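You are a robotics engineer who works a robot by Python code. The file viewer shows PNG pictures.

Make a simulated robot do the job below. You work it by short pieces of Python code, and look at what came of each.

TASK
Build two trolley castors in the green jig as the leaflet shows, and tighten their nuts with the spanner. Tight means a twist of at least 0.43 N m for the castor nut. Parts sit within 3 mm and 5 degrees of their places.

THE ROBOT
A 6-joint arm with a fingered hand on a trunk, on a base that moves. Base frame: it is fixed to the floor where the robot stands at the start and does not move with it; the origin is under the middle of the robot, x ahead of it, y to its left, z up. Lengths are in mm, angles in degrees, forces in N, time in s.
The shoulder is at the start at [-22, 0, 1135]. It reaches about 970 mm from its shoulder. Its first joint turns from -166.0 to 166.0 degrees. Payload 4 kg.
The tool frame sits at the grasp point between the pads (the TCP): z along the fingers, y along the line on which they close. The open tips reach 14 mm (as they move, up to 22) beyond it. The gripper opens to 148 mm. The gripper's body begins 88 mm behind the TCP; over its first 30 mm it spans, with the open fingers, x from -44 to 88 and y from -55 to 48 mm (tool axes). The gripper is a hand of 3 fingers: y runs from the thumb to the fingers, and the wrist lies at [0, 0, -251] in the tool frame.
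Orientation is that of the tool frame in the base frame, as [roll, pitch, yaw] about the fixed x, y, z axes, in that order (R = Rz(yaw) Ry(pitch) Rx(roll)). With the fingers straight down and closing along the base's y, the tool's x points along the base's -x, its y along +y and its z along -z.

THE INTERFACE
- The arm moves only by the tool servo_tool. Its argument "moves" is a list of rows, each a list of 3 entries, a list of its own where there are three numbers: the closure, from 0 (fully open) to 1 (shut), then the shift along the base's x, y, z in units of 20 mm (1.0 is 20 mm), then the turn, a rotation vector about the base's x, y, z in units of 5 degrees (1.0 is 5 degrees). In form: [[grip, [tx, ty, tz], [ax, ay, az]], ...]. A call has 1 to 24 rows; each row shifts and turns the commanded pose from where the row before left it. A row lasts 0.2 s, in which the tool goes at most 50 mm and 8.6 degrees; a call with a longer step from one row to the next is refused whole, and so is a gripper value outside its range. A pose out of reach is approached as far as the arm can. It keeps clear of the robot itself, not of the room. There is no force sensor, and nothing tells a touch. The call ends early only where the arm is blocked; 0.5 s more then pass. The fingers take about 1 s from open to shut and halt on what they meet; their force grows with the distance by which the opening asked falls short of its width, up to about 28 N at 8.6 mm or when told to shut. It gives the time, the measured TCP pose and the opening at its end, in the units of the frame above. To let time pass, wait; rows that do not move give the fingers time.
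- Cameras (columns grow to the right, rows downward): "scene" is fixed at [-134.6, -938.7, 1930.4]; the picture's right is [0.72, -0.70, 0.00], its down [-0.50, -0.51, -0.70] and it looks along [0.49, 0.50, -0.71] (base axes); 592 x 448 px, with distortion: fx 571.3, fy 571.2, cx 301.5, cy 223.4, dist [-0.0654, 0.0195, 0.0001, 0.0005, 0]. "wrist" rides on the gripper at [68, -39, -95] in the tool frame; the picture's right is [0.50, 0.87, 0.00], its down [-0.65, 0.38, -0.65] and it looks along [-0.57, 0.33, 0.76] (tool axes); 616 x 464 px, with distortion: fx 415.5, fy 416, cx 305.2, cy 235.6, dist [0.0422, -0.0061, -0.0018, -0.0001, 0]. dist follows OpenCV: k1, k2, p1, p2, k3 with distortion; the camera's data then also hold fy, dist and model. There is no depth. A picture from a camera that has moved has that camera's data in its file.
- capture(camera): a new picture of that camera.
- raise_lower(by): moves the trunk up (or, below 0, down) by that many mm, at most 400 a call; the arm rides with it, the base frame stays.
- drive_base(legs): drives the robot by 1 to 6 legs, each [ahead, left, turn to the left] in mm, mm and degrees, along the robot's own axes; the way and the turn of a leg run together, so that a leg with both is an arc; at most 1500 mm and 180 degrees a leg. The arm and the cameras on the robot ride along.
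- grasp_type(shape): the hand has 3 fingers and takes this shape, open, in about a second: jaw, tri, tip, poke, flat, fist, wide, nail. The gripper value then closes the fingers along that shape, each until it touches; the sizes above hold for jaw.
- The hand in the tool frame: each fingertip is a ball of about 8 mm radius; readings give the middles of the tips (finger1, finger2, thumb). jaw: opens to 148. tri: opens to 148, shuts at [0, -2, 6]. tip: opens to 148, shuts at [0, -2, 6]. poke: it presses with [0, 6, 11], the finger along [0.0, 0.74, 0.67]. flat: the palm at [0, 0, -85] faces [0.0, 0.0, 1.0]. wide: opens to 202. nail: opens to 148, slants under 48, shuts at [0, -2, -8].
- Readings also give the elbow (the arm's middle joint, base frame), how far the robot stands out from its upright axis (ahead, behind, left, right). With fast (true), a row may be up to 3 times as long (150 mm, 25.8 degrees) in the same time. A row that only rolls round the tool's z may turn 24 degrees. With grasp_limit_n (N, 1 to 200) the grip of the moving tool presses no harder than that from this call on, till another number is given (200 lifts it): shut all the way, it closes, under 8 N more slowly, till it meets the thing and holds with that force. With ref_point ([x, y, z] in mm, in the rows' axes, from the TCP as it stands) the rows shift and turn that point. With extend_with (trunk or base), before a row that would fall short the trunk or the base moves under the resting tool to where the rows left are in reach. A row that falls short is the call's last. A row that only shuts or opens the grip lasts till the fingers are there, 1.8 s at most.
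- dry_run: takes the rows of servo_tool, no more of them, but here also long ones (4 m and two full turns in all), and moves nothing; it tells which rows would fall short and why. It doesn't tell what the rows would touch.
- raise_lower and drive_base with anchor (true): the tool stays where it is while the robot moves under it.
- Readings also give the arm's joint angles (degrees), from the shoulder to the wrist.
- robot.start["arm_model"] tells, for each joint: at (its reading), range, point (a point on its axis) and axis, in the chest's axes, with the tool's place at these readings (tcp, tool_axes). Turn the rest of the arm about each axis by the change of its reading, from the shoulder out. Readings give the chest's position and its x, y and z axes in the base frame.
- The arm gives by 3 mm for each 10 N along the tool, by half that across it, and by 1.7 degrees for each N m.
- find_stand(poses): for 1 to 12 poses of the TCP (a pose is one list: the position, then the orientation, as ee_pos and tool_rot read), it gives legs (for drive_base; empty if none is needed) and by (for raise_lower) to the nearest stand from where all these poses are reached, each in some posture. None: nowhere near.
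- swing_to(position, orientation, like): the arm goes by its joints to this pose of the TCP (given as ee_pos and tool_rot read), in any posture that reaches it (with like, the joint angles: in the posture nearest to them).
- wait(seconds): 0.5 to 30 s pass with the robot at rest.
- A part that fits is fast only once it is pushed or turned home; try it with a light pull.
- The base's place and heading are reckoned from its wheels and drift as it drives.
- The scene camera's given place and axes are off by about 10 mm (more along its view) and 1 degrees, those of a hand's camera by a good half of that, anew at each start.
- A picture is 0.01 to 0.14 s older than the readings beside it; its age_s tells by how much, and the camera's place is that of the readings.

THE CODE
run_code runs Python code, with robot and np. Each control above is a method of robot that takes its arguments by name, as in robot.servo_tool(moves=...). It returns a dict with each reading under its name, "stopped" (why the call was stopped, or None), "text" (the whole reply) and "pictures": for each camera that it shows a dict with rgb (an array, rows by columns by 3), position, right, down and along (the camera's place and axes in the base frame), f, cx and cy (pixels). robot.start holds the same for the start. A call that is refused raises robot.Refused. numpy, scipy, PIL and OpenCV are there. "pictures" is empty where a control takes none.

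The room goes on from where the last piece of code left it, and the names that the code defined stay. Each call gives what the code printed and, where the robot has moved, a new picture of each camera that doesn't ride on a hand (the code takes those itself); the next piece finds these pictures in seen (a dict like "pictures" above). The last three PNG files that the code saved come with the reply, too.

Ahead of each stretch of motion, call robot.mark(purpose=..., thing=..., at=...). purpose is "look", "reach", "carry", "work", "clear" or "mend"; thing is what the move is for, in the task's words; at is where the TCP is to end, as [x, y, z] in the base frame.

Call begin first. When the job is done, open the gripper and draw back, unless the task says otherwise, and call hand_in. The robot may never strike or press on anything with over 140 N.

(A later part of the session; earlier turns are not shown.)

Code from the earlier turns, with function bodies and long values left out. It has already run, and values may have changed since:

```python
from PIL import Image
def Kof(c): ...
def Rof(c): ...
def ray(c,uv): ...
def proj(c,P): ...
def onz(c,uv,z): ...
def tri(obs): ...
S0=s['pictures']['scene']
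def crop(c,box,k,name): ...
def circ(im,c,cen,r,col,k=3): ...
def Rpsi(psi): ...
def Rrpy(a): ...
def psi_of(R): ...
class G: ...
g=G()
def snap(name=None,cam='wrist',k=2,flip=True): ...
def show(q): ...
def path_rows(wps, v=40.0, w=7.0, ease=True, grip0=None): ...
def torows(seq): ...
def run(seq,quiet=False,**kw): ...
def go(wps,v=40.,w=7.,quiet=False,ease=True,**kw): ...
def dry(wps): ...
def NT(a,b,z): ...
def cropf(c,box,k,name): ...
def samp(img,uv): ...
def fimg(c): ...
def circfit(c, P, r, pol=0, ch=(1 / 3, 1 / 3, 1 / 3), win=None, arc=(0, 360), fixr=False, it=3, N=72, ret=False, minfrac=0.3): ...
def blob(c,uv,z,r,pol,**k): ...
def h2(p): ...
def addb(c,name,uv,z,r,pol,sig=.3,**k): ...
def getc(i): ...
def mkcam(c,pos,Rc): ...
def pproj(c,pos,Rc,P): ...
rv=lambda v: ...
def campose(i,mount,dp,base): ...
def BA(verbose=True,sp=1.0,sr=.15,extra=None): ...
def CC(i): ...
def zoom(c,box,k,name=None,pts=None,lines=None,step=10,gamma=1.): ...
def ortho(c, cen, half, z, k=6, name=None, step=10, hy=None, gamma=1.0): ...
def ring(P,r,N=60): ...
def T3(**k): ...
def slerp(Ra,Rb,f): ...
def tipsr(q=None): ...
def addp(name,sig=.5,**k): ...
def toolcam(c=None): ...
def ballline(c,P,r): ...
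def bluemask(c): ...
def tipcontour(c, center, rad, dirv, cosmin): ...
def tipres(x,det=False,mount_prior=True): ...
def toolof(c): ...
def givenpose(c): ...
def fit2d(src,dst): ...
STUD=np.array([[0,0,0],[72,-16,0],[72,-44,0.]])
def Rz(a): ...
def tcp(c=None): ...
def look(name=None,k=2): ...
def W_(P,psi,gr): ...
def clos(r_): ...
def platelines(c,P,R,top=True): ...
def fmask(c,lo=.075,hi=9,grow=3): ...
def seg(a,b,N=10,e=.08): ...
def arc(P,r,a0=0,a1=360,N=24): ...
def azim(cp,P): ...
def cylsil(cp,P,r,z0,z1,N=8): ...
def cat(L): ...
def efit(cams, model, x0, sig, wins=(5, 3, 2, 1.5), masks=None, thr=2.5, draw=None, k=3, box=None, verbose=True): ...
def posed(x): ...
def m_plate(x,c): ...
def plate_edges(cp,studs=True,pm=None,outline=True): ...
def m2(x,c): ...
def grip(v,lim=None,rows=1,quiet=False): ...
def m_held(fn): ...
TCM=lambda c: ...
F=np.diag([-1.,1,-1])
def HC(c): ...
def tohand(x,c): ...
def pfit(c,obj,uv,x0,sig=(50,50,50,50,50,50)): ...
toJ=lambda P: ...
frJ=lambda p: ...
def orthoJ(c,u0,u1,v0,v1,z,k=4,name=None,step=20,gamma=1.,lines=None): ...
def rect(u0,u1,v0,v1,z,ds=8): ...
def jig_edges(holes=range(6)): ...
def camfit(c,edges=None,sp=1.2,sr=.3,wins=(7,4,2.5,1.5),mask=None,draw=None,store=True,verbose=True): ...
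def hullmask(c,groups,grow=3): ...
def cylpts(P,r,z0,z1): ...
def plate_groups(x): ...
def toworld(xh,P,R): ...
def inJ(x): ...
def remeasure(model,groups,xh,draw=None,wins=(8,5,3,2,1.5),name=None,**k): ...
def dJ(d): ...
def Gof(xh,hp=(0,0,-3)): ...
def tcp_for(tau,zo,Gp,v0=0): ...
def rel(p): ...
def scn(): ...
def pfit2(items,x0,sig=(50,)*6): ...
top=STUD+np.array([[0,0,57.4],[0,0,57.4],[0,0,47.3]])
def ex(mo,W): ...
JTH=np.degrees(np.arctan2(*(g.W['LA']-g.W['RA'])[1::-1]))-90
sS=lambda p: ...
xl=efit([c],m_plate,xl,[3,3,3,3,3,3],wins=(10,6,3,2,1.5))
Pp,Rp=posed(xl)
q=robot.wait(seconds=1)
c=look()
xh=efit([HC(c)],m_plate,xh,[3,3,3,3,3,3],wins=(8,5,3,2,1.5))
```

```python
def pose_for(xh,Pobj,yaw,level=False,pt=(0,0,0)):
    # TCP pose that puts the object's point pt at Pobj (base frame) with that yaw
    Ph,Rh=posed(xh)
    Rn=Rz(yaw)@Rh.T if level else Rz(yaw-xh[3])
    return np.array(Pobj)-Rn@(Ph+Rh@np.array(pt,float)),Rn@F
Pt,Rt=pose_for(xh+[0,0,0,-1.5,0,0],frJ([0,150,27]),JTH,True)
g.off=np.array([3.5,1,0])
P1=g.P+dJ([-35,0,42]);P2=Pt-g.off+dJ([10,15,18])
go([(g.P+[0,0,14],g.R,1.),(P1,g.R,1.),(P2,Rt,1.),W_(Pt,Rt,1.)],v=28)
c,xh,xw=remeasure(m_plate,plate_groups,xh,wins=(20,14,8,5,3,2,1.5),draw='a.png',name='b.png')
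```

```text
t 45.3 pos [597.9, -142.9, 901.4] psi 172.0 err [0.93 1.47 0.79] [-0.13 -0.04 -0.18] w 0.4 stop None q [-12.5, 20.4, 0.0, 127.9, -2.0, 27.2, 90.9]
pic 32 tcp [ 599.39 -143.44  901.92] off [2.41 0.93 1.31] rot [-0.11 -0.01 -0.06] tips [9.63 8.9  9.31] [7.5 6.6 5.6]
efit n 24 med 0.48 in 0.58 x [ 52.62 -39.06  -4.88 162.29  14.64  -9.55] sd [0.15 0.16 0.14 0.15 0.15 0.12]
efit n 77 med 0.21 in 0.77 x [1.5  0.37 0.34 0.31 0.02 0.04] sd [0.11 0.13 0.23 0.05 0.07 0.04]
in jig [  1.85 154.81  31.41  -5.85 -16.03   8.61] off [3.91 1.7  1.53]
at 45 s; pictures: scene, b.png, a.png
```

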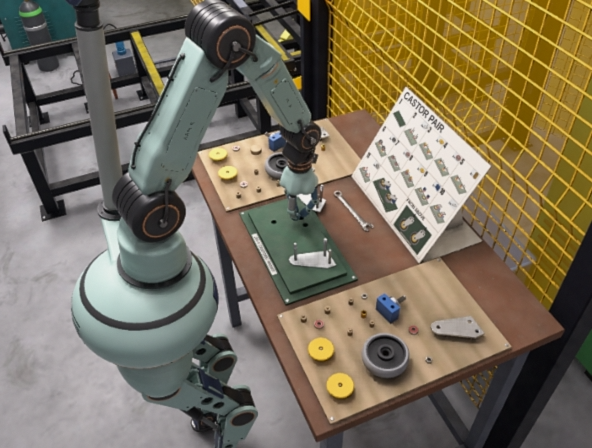

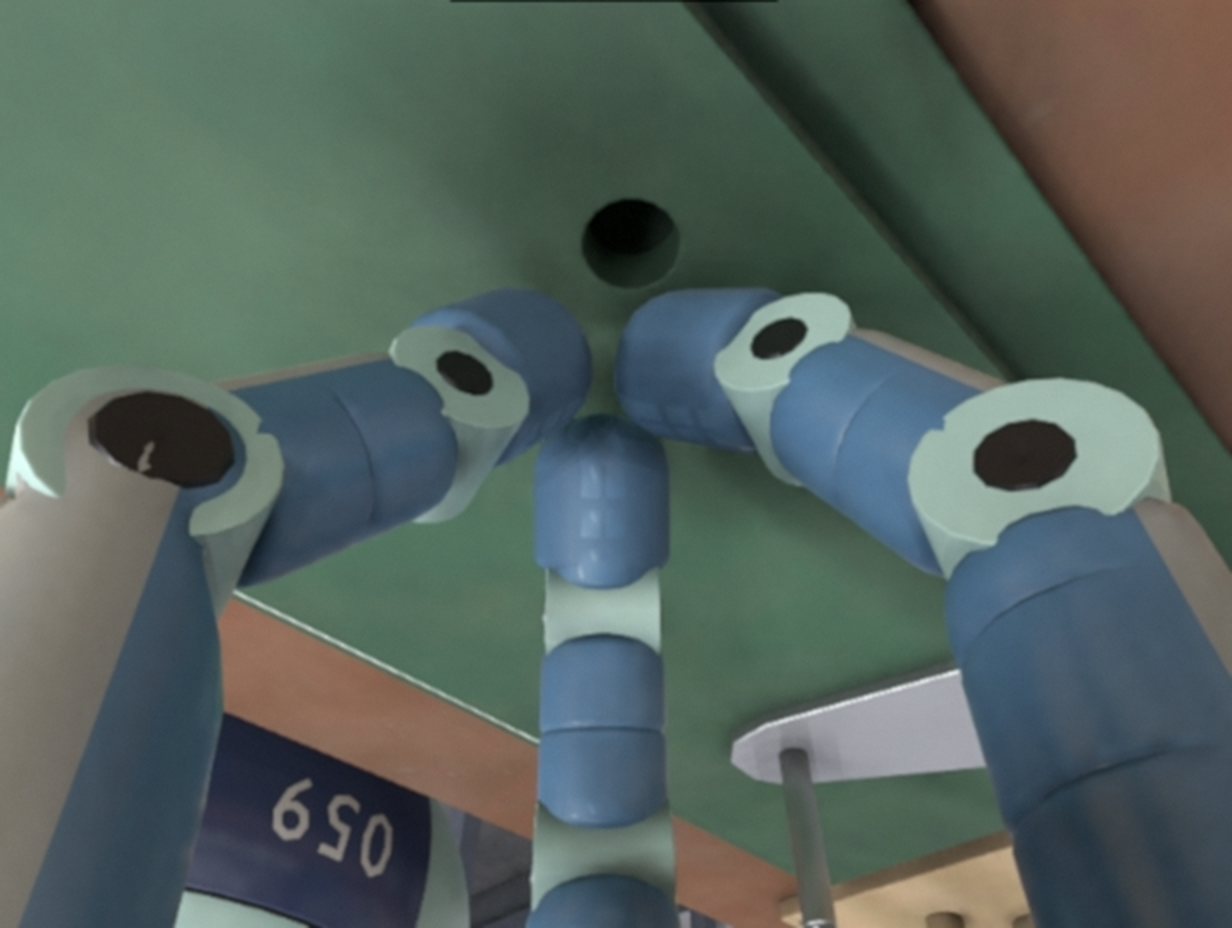

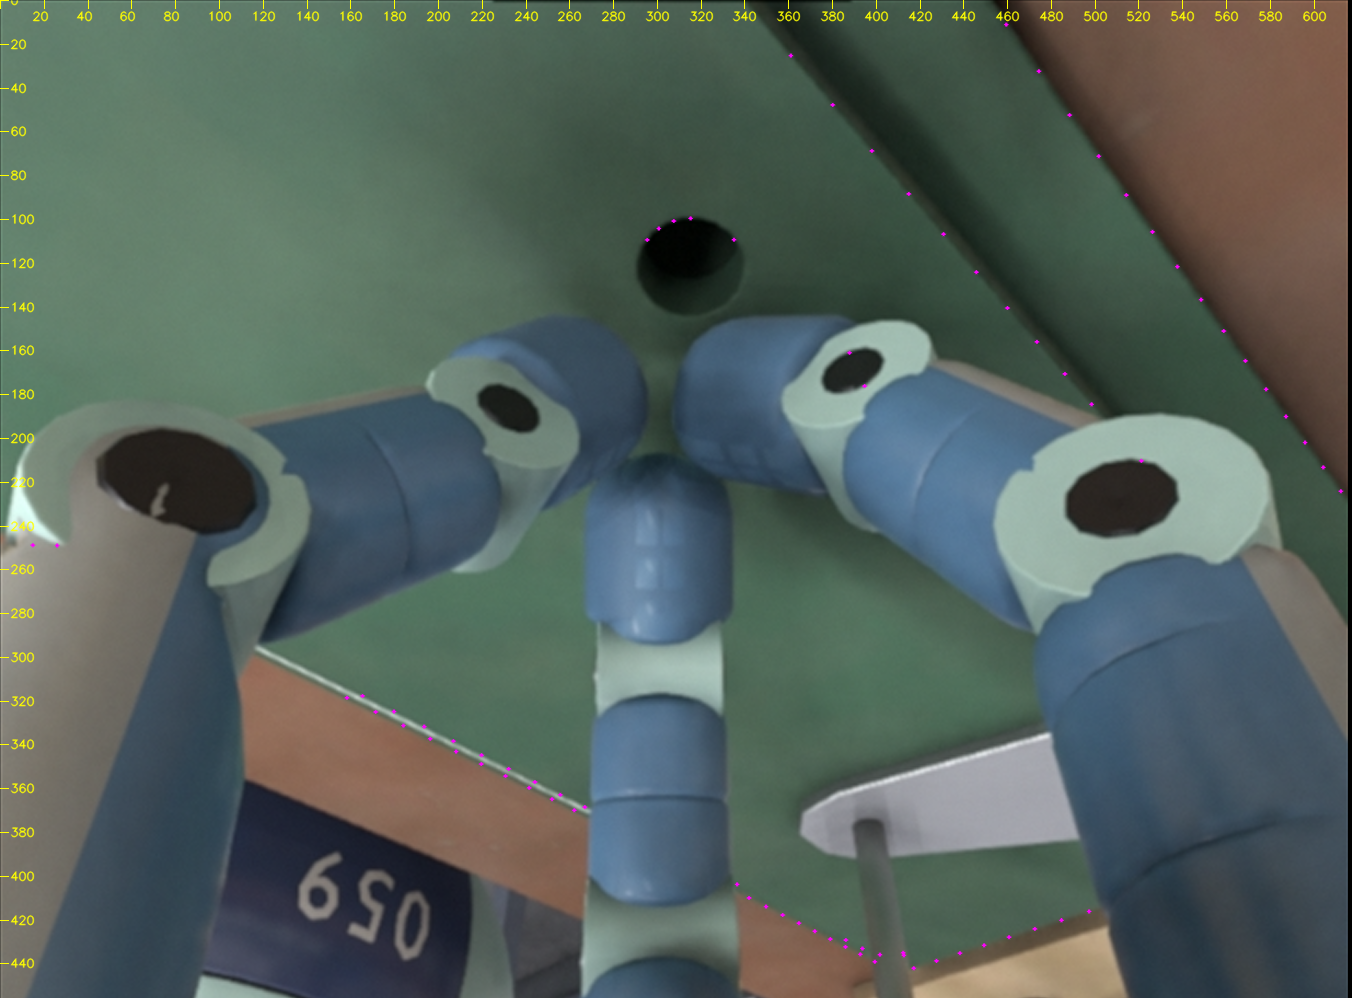

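```python
S1=scn()
Image.fromarray(np.hstack([zoom(S0,(265,135,385,245),7),zoom(S1,(265,135,385,245),7)])).save('a.png')
zoom(S1,(285,175,345,230),18,'b.png',step=5)
```

```text
at 45 s; pictures: a.png, b.png
```

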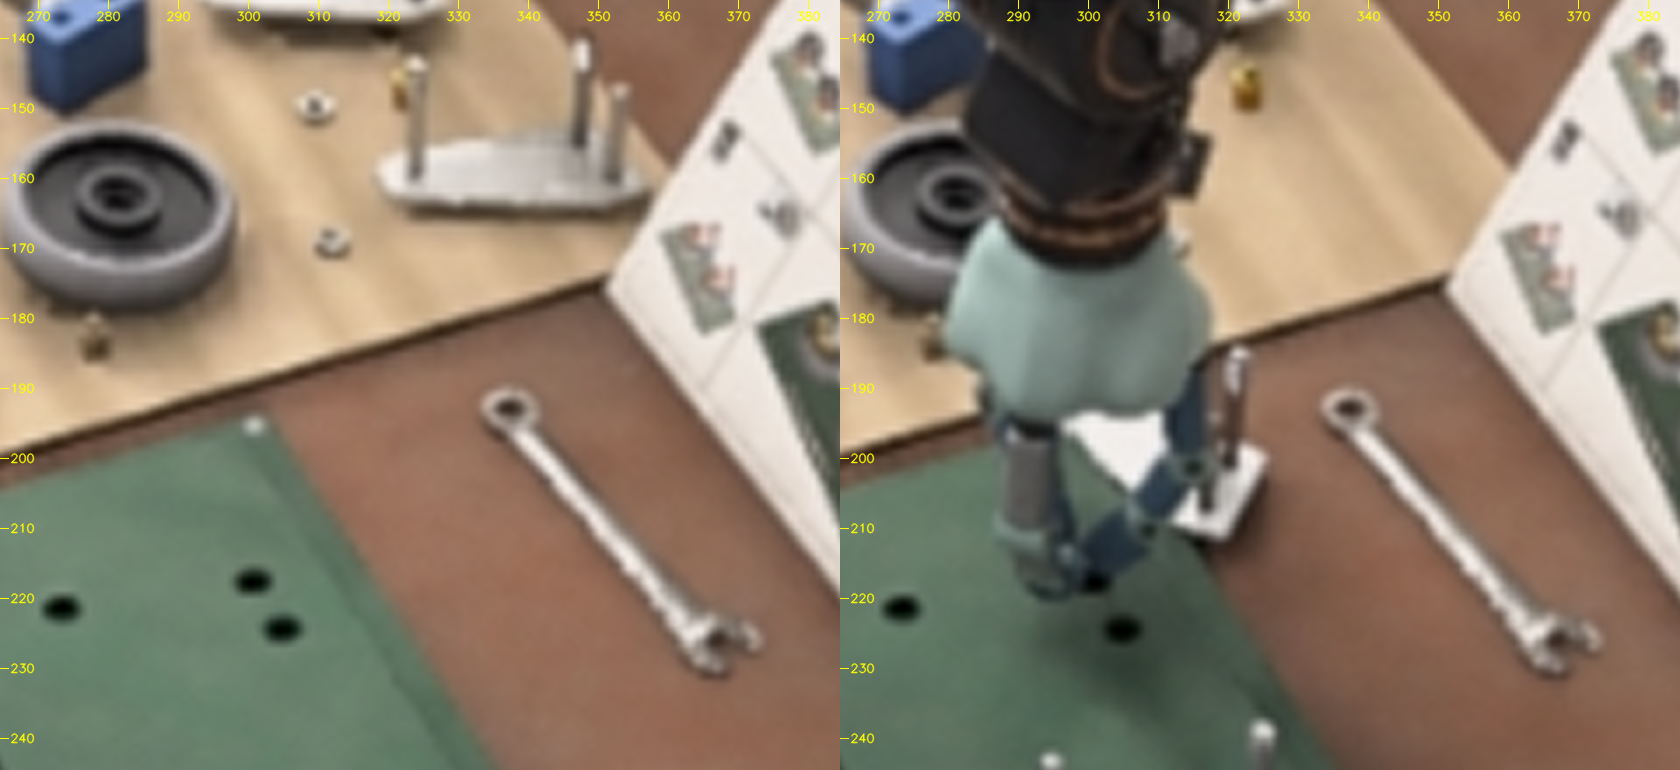

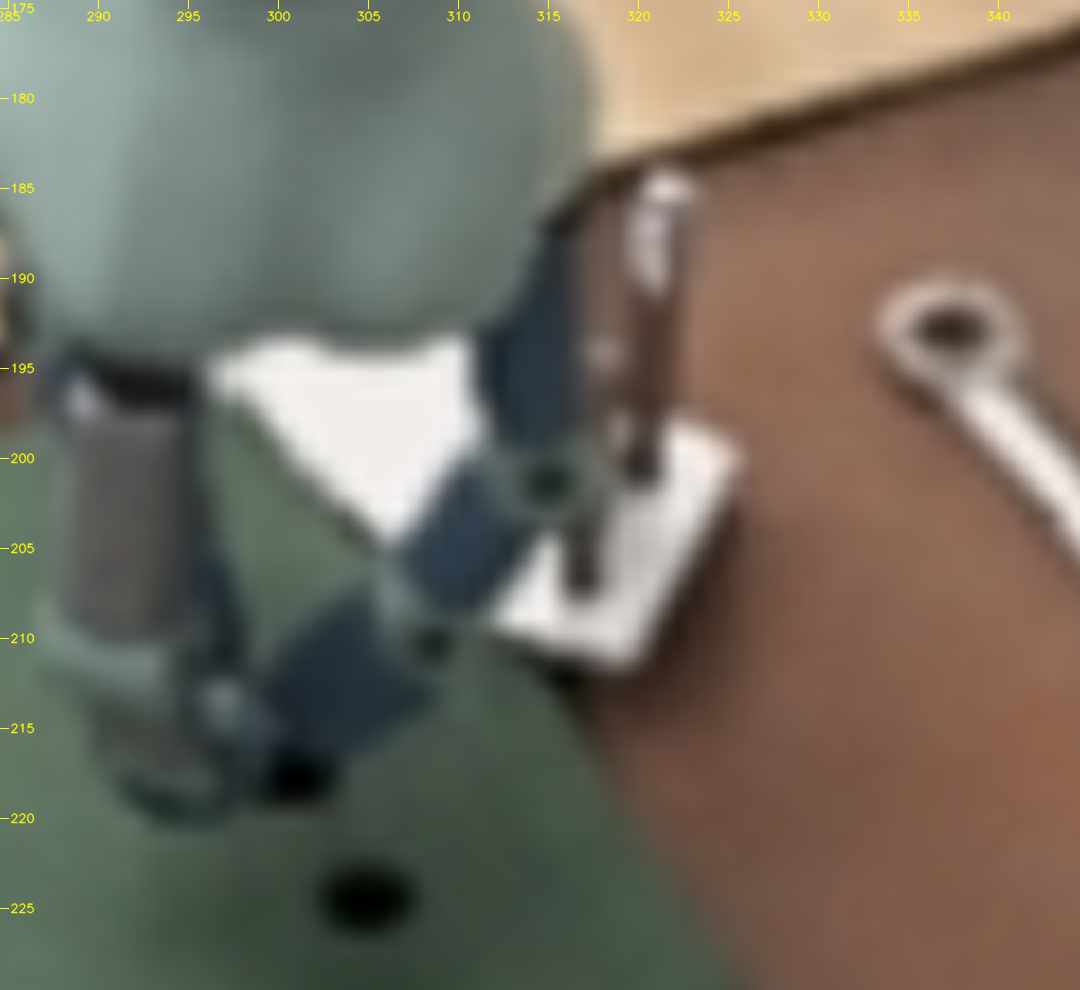

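```python
x=pfit(S1,[[84,-4,0],[84,-56,0],[60,-56,0],STUD[1],top[1],STUD[2],top[2],[-11,-12.5,0]],[(325.7,199.5),(319.3,211.3),(311.5,209.3),(320,200.7),(321.6,185.3),(316.8,207),(318,194),(296.3,195.5)],[680,-70,865,-80,0,0],[50,50,3,50,5,5]);print(inJ(x))
P,R=posed(x);print([toJ(P+R@p) for p in top])
zoom(S1,(280,165,345,230),16,'a.png',lines=platelines(S1,P,R))
psi=x[3]-174.5;Pg=P+R@[72,-16,43]+[0,0,6];print(Pg,psi)
dry([W_(Pg,Rpsi(psi),1.)])
```

```text
pfit [683.87 -63.88 864.28 -68.42  -3.34   1.74] res 2.0717210012318787
[110.81 232.81  -4.39 -46.94  -3.75   0.4 ]
[array([111.21, 236.57,  52.89]), array([148.62, 173.12,  56.78]), array([128.08, 153.41,  48.1 ])]
[ 696.84 -134.09  917.09] -242.9165039198868
every row is in reach
fingertips at the last pose, as now bent (base frame): [[695.0, -143.0, 909.0], [687.0, -129.0, 909.0], [702.0, -130.0, 910.0]]
at 45 s; pictures: scene, a.png
```

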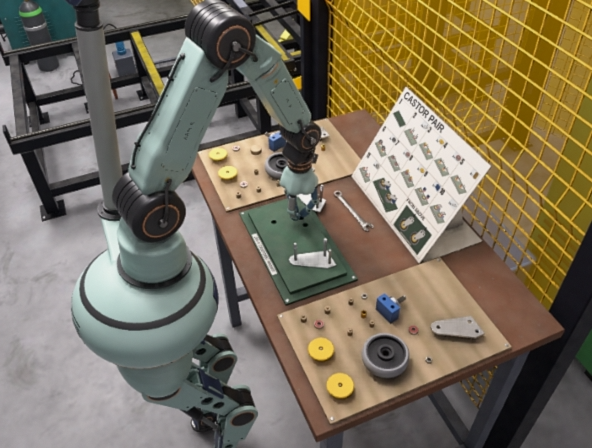

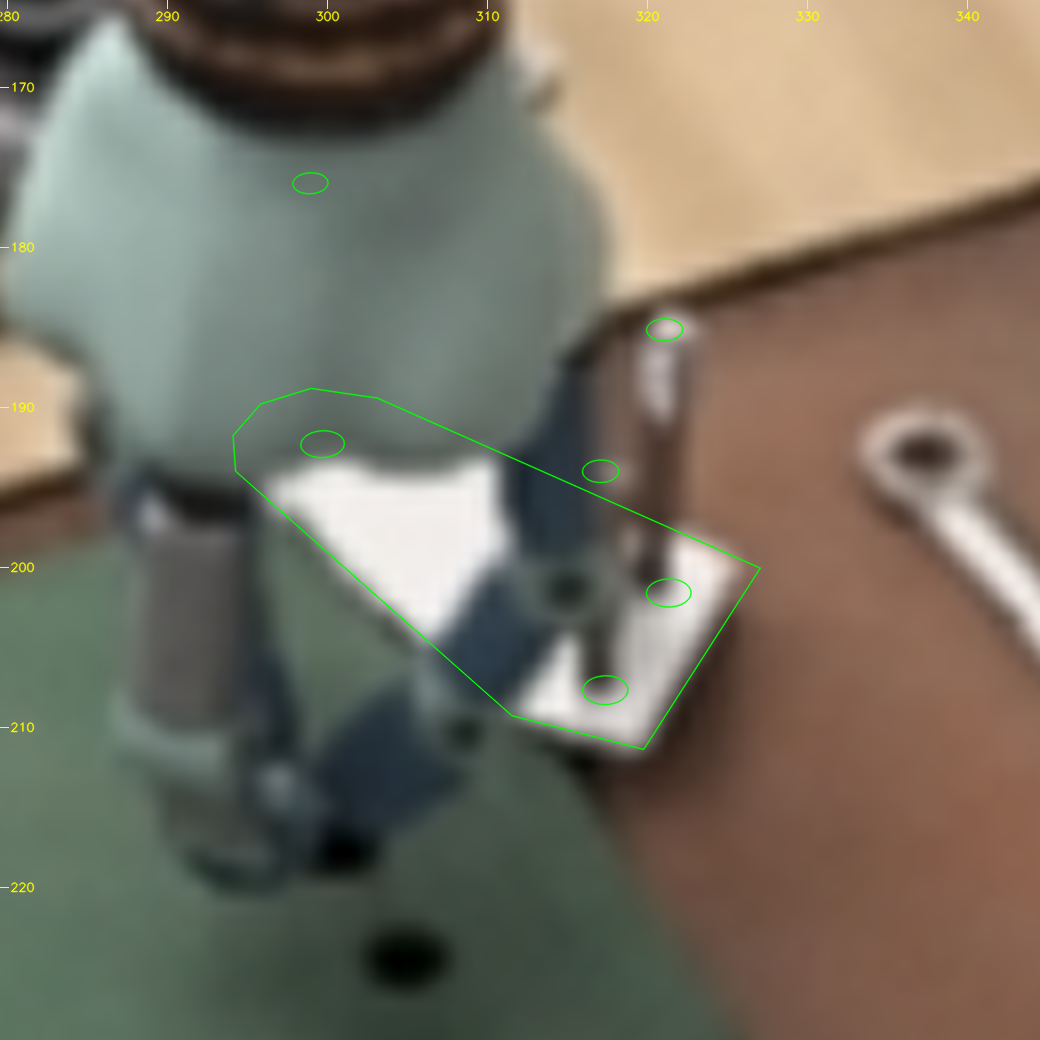

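```python
robot.mark(purpose='mend',thing='left fork plate',at=[float(v) for v in Pg])
psi=-246
go([(g.P+[5,0,50],slerp(g.R,Rpsi(psi),.2),clos(22)),W_(np.r_[Pg[:2],955],psi,clos(22))],v=25,grasp_limit_n=20)
c=look('b.png')
```

```text
t 47.8 pos [694.3, -135.5, 954.3] psi 114.1 err [1.37 0.3  0.83] [-0.18 -0.08  0.1 ] w 28.3 stop None q [-15.9, 22.5, 0.0, 110.3, -3.1, 40.4, 152.9]
pic 33 tcp [ 695.43 -134.96  953.2 ] off [ 2.49  0.84 -0.27] rot [-0.16  0.03  0.03] tips [21.89 21.98 22.1 ] [5.9 6.3 5.8]
at 48 s; pictures: scene, b.png
```

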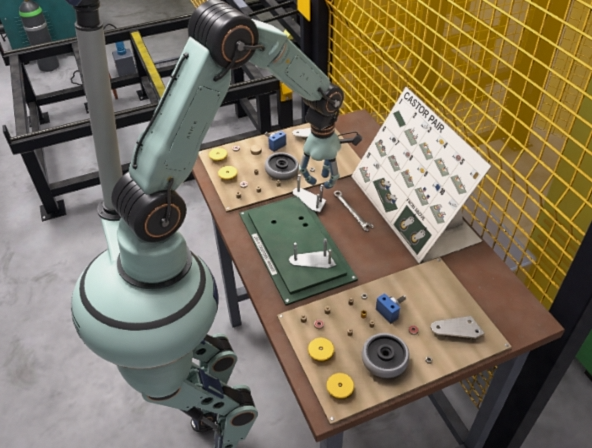

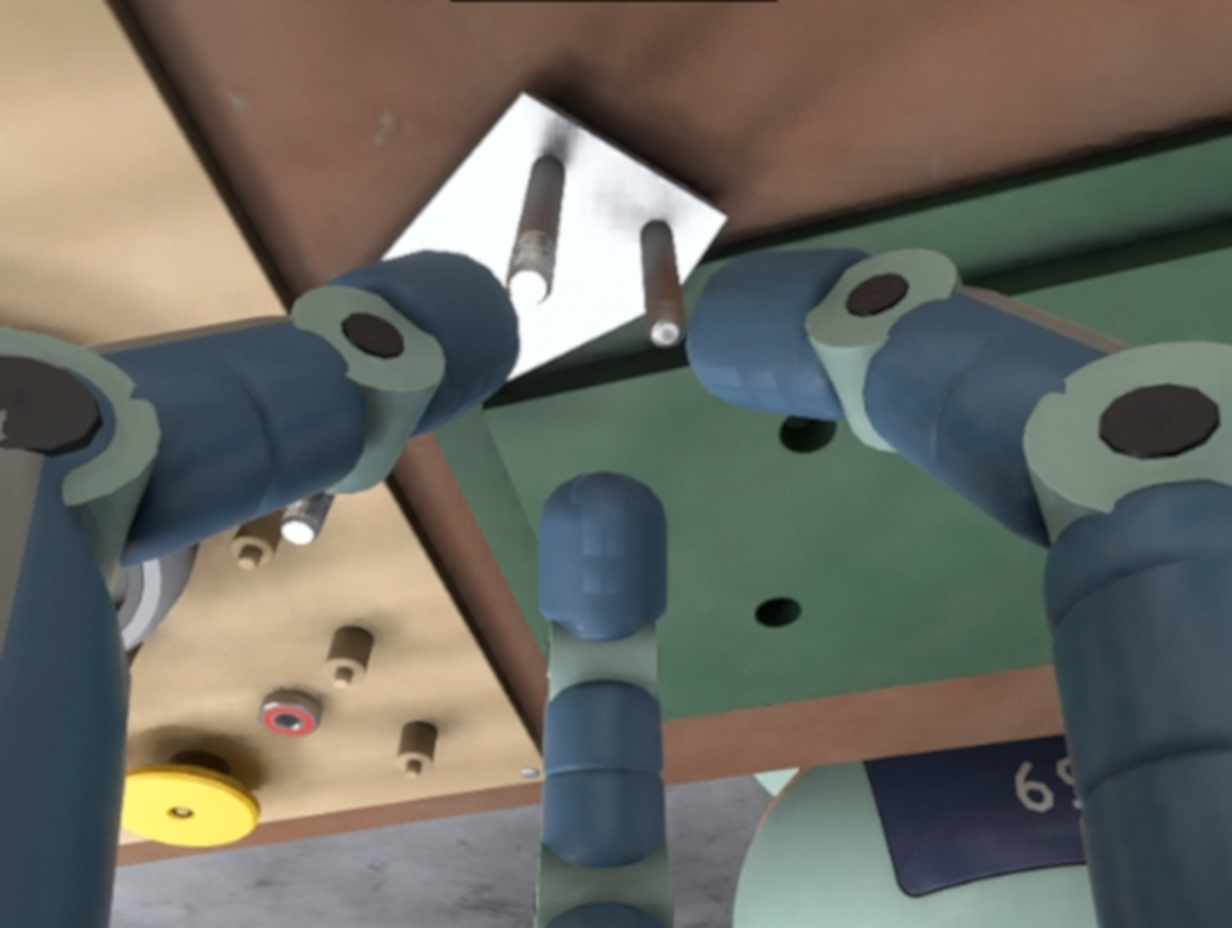

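```python
x=pfit(c,[[84,-4,0],[84,-56,0],top[1],top[2],top[0]],[(261.7,46),(364,108.5),(263.7,144),(332,166),(149,265.5)],x)
xl=efit([c],m_plate,x,[3,3,3,3,3,3],wins=(3,2,1.5),draw='a.png');print(inJ(xl))
P,R=posed(xl);print([toJ(P+R@(p+[0,0,-10])) for p in STUD]);Pg=P+R@[72,-16,43]+[0,0,6];print(Pg,tcp()[0])
```

```text
pfit [686.06 -52.74 861.14 -65.62   1.15   3.1 ] res 0.9607389249112259
efit n 130 med 0.25 in 0.96 x [686.64 -52.85 861.96 -65.83   1.46   2.96] sd [0.09 0.06 0.14 0.06 0.07 0.06]
[109.36 244.09  -6.71 -44.47   0.28   3.28]
[array([108.79, 244.14, -16.7 ]), array([148.94, 182.32, -19.3 ]), array([129.37, 162.32, -18.27])]
[ 703.67 -126.15  908.29] [ 695.43 -134.96  953.2 ]
at 48 s; pictures: a.png
```

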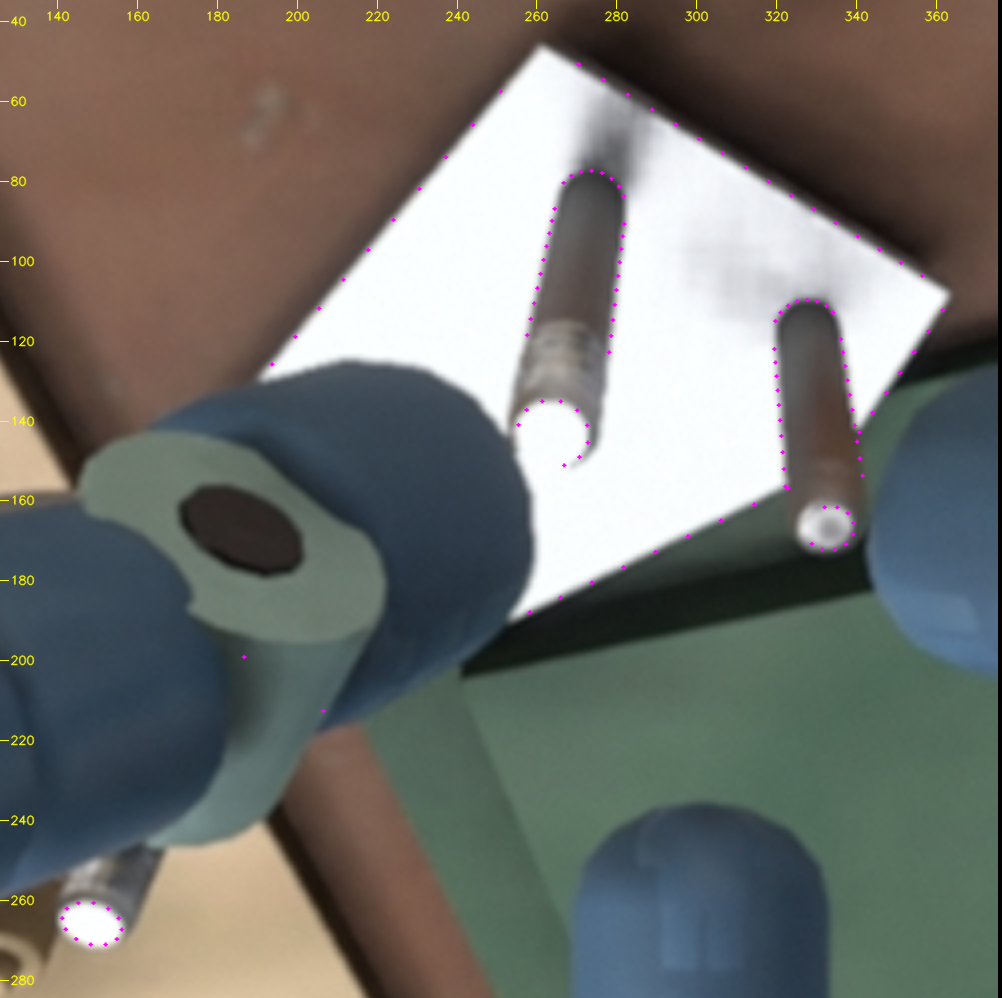

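```python
psi=-240.3
go([W_(Pg+[0,0,28],psi,g.grip),W_(Pg,psi,g.grip)],v=11)
c=look('b.png');xl=efit([c],m_plate,xl,[3,3,3,3,3,3],wins=(8,5,3,2,1.5),draw='a.png');P,R=posed(xl);print(R.T@(tcp()[0]-[0,0,6]-P))
```

```text
t 49.4 pos [704.3, -127.7, 908.5] psi 119.9 err [ 3.13 -0.72 -0.05] [ 0.  -0.   0.2] w 28.3 stop None q [-16.7, 28.5, 0.0, 109.4, -3.4, 35.5, 148.2]
pic 34 tcp [ 706.63 -127.43  907.51] off [ 5.46 -0.44 -1.04] rot [-0.02  0.02  0.13] tips [21.89 21.98 22.1 ] [5.9 6.3 5.8]
efit n 114 med 0.17 in 0.74 x [688.66 -53.88 860.41 -65.89   1.17   2.94] sd [0.05 0.06 0.07 0.04 0.07 0.06]
[ 72.8  -15.26  43.46]
at 49 s; pictures: scene, b.png, a.png
```

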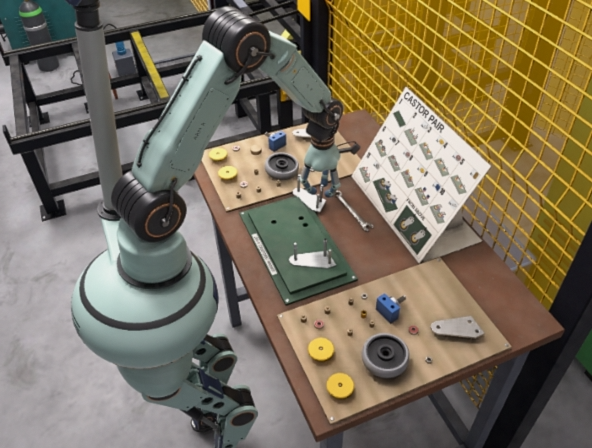

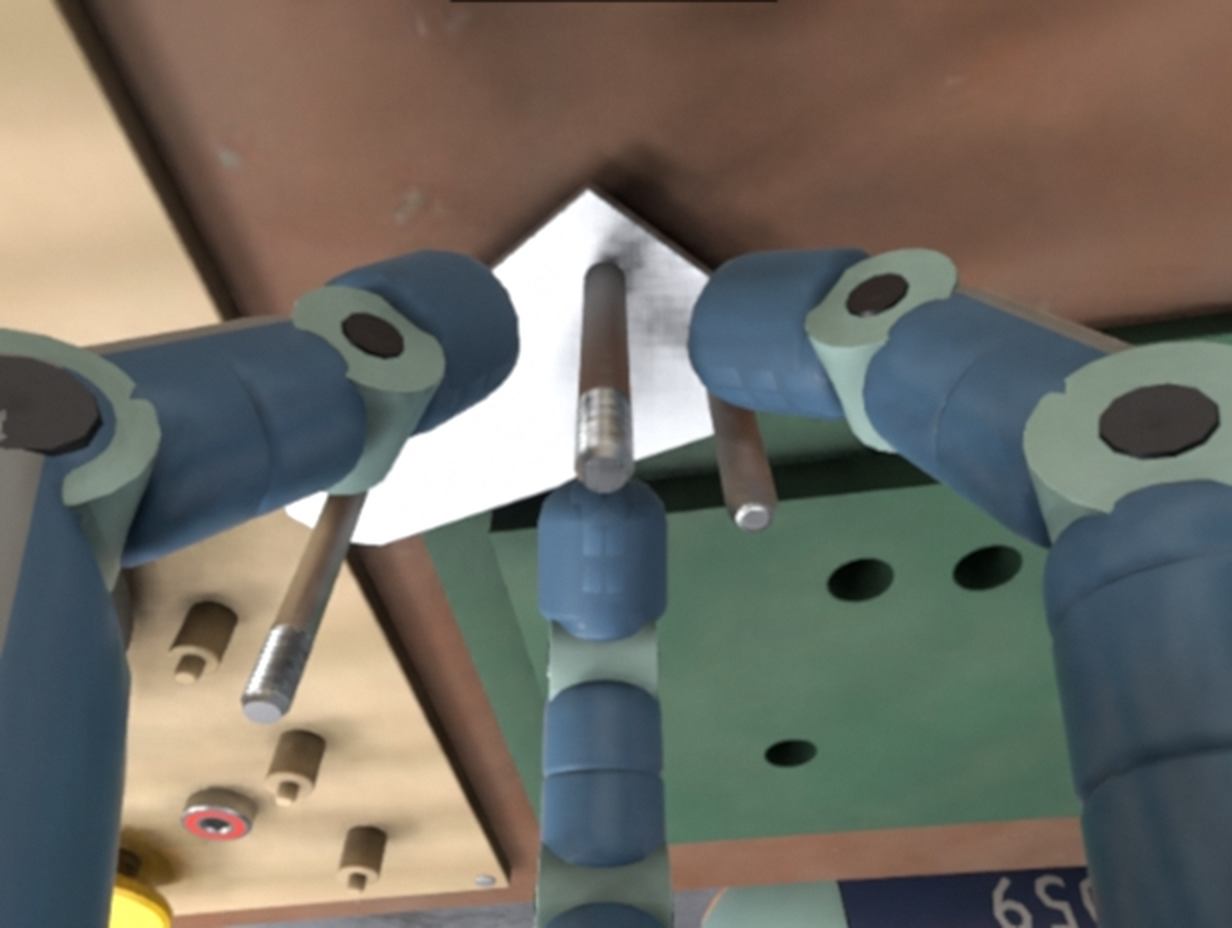

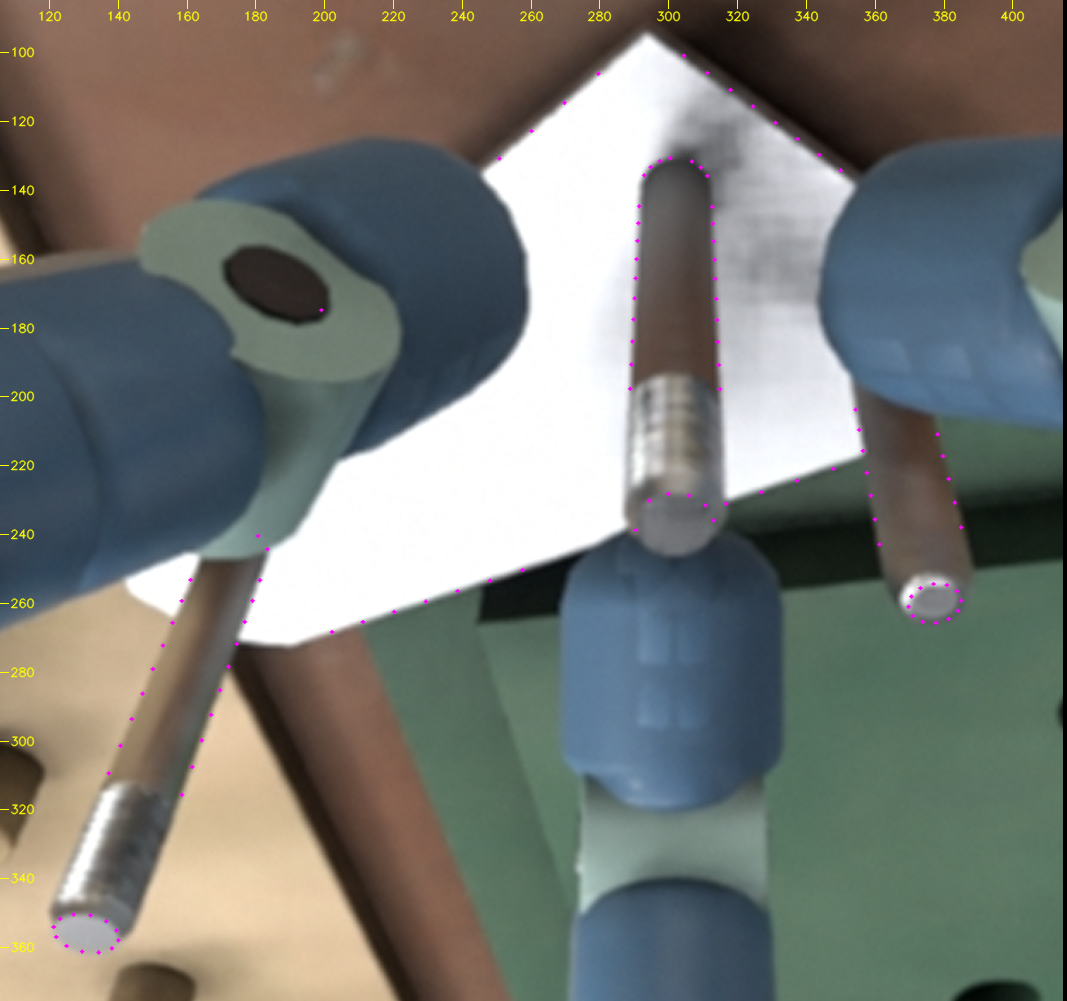

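```python
q=grip(1.,20,rows=2);print(q['fingertips'])
robot.mark(purpose='carry',thing='left fork plate to the jig',at=[float(v) for v in frJ([70,134,58])])
nose=-Rz(xl[3])[:,0]
go([(g.P+nose*6+[0,0,12],g.R,1.),(g.P+nose*8+[0,0,28],g.R,1.)],v=7)
c=look('b.png');print(g.last['fingertips'])
```

```text
t 51.3 pos [704.4, -127.6, 908.7] psi 119.9 err [ 3.23 -0.62  0.15] [ 0.  -0.   0.2] w 4.7 stop None q [-16.7, 28.4, 0.0, 109.4, -3.4, 35.5, 148.2]
[[6.9, 3.7, 5.0], [-8.5, 4.7, 4.8], [-0.1, -8.0, 4.2]]
t 52.8 pos [701.0, -119.2, 935.0] psi 119.9 err [ 3.1   0.48 -1.55] [-0.09 -0.05  0.2 ] w 4.4 stop None q [-17.8, 25.1, 0.0, 109.7, -3.5, 38.6, 149.3]
pic 35 tcp [ 703.   -118.45  935.02] off [ 5.09  1.24 -1.54] rot [-0.04 -0.13  0.12] tips [ 7.07 11.09  8.  ] [4.4 6.2 4.2]
[[6.2, 3.4, 4.4], [-9.9, 5.0, 6.2], [-0.1, -8.0, 4.2]]
at 53 s; pictures: scene, b.png
```

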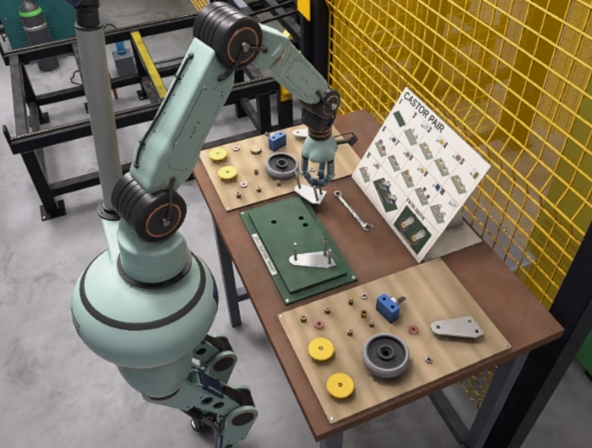

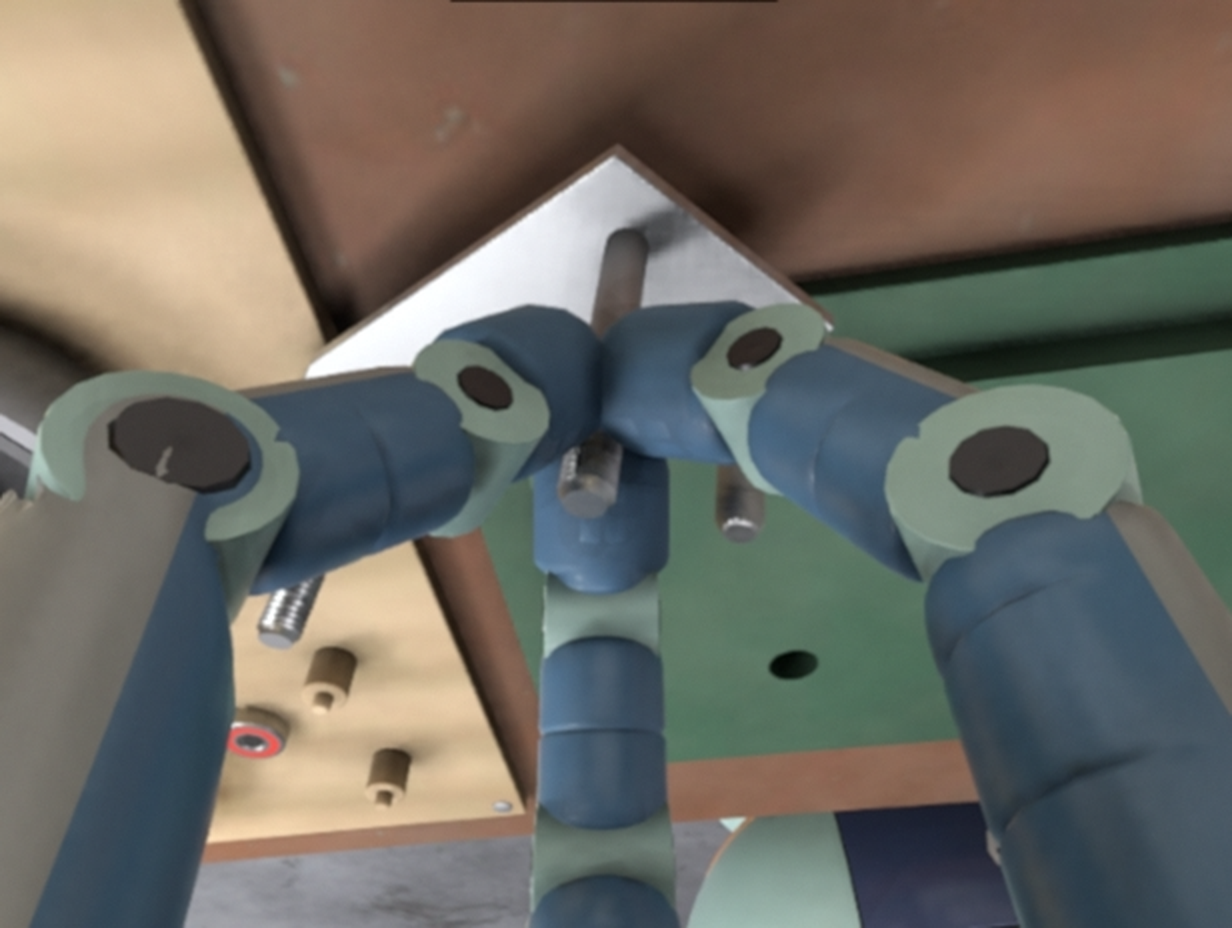

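```python
hc=HC(c)
x=pfit(hc,[[84,-4,0],[84,-56,0],top[1],top[2],top[0]],[(307.7,77),(416,164),(292.5,250.5),(369.5,265),(138,318)],[57,-25,-62,174,0,12])
xh=efit([hc],m_plate,x,[3,3,3,3,3,3],wins=(3,2,1.5),draw='a.png')
xw=toworld(xh,*tcp());print(inJ(xw));P,R=posed(xw);print([toJ(P+R@(p+[0,0,-10])) for p in STUD])
```

```text
pfit [ 62.51 -23.4  -62.92 172.25   1.22  11.24] res 0.38063756061887943
efit n 82 med 0.12 in 0.88 x [ 62.37 -23.64 -61.96 172.36   0.93  11.33] sd [0.06 0.08 0.07 0.06 0.11 0.06]
[114.87 246.49   4.32 -46.57  -7.82  -8.38]
[array([116.32, 245.14,  -5.48]), array([153.24, 182.86,   8.61]), array([132.96, 163.57,   8.26])]
at 53 s; pictures: a.png
```

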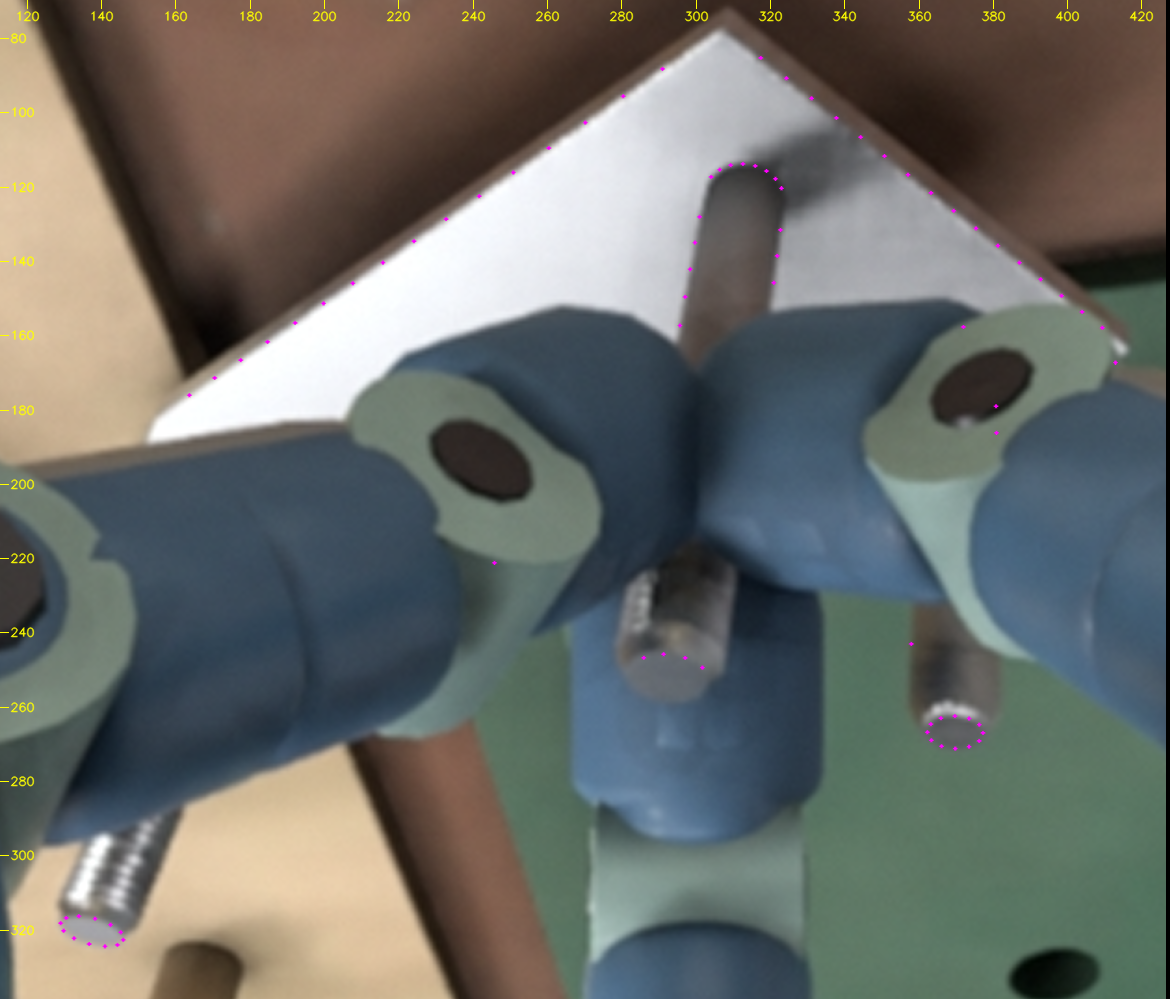

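```python
Pt,Rt=pose_for(xh,frJ([.3,150,6]),JTH,False,pt=(0,0,-10))
g.off=np.array([4.,1,0])
go([(g.P+[0,0,22],g.R,1.),W_(Pt+[0,0,14],Rt,1.),W_(Pt,Rt,1.)],v=16,w=6)
c,xh,xw=remeasure(m_plate,plate_groups,xh,wins=(8,5,3,2,1.5),name='b.png',draw='a.png')
P,R=posed(xw);print([toJ(P+R@(p+[0,0,-10])) for p in STUD])
```

```text
t 55.7 pos [601.4, -138.1, 947.0] psi 166.2 err [1.56 0.71 0.57] [ 0.32  0.03 -0.03] w 4.3 stop None q [-13.9, 13.4, 0.0, 128.4, -2.7, 31.6, 98.8]
pic 36 tcp [ 602.13 -138.39  947.18] off [2.29 0.42 0.75] rot [ 0.34  0.08 -0.11] tips [ 6.49 11.09  7.2 ] [5.4 6.2 4.3]
efit n 80 med 0.37 in 0.68 x [ 59.95 -27.69 -64.8  168.5    0.07  11.54] sd [0.07 0.08 0.12 0.08 0.09 0.08]
efit n 142 med 0.21 in 0.83 x [ 1.03  1.17  0.08  0.02 -0.07 -0.04] sd [0.15 0.16 0.17 0.04 0.05 0.02]
in jig [ -0.71 155.16  13.98  -4.55   1.71 -11.31] off [3.41 1.66 0.74]
[array([  1.25, 155.47,   4.17]), array([ 70.54, 133.92,  17.37]), array([ 68.57, 106.02,  16.12])]
at 56 s; pictures: scene, b.png, a.png
```

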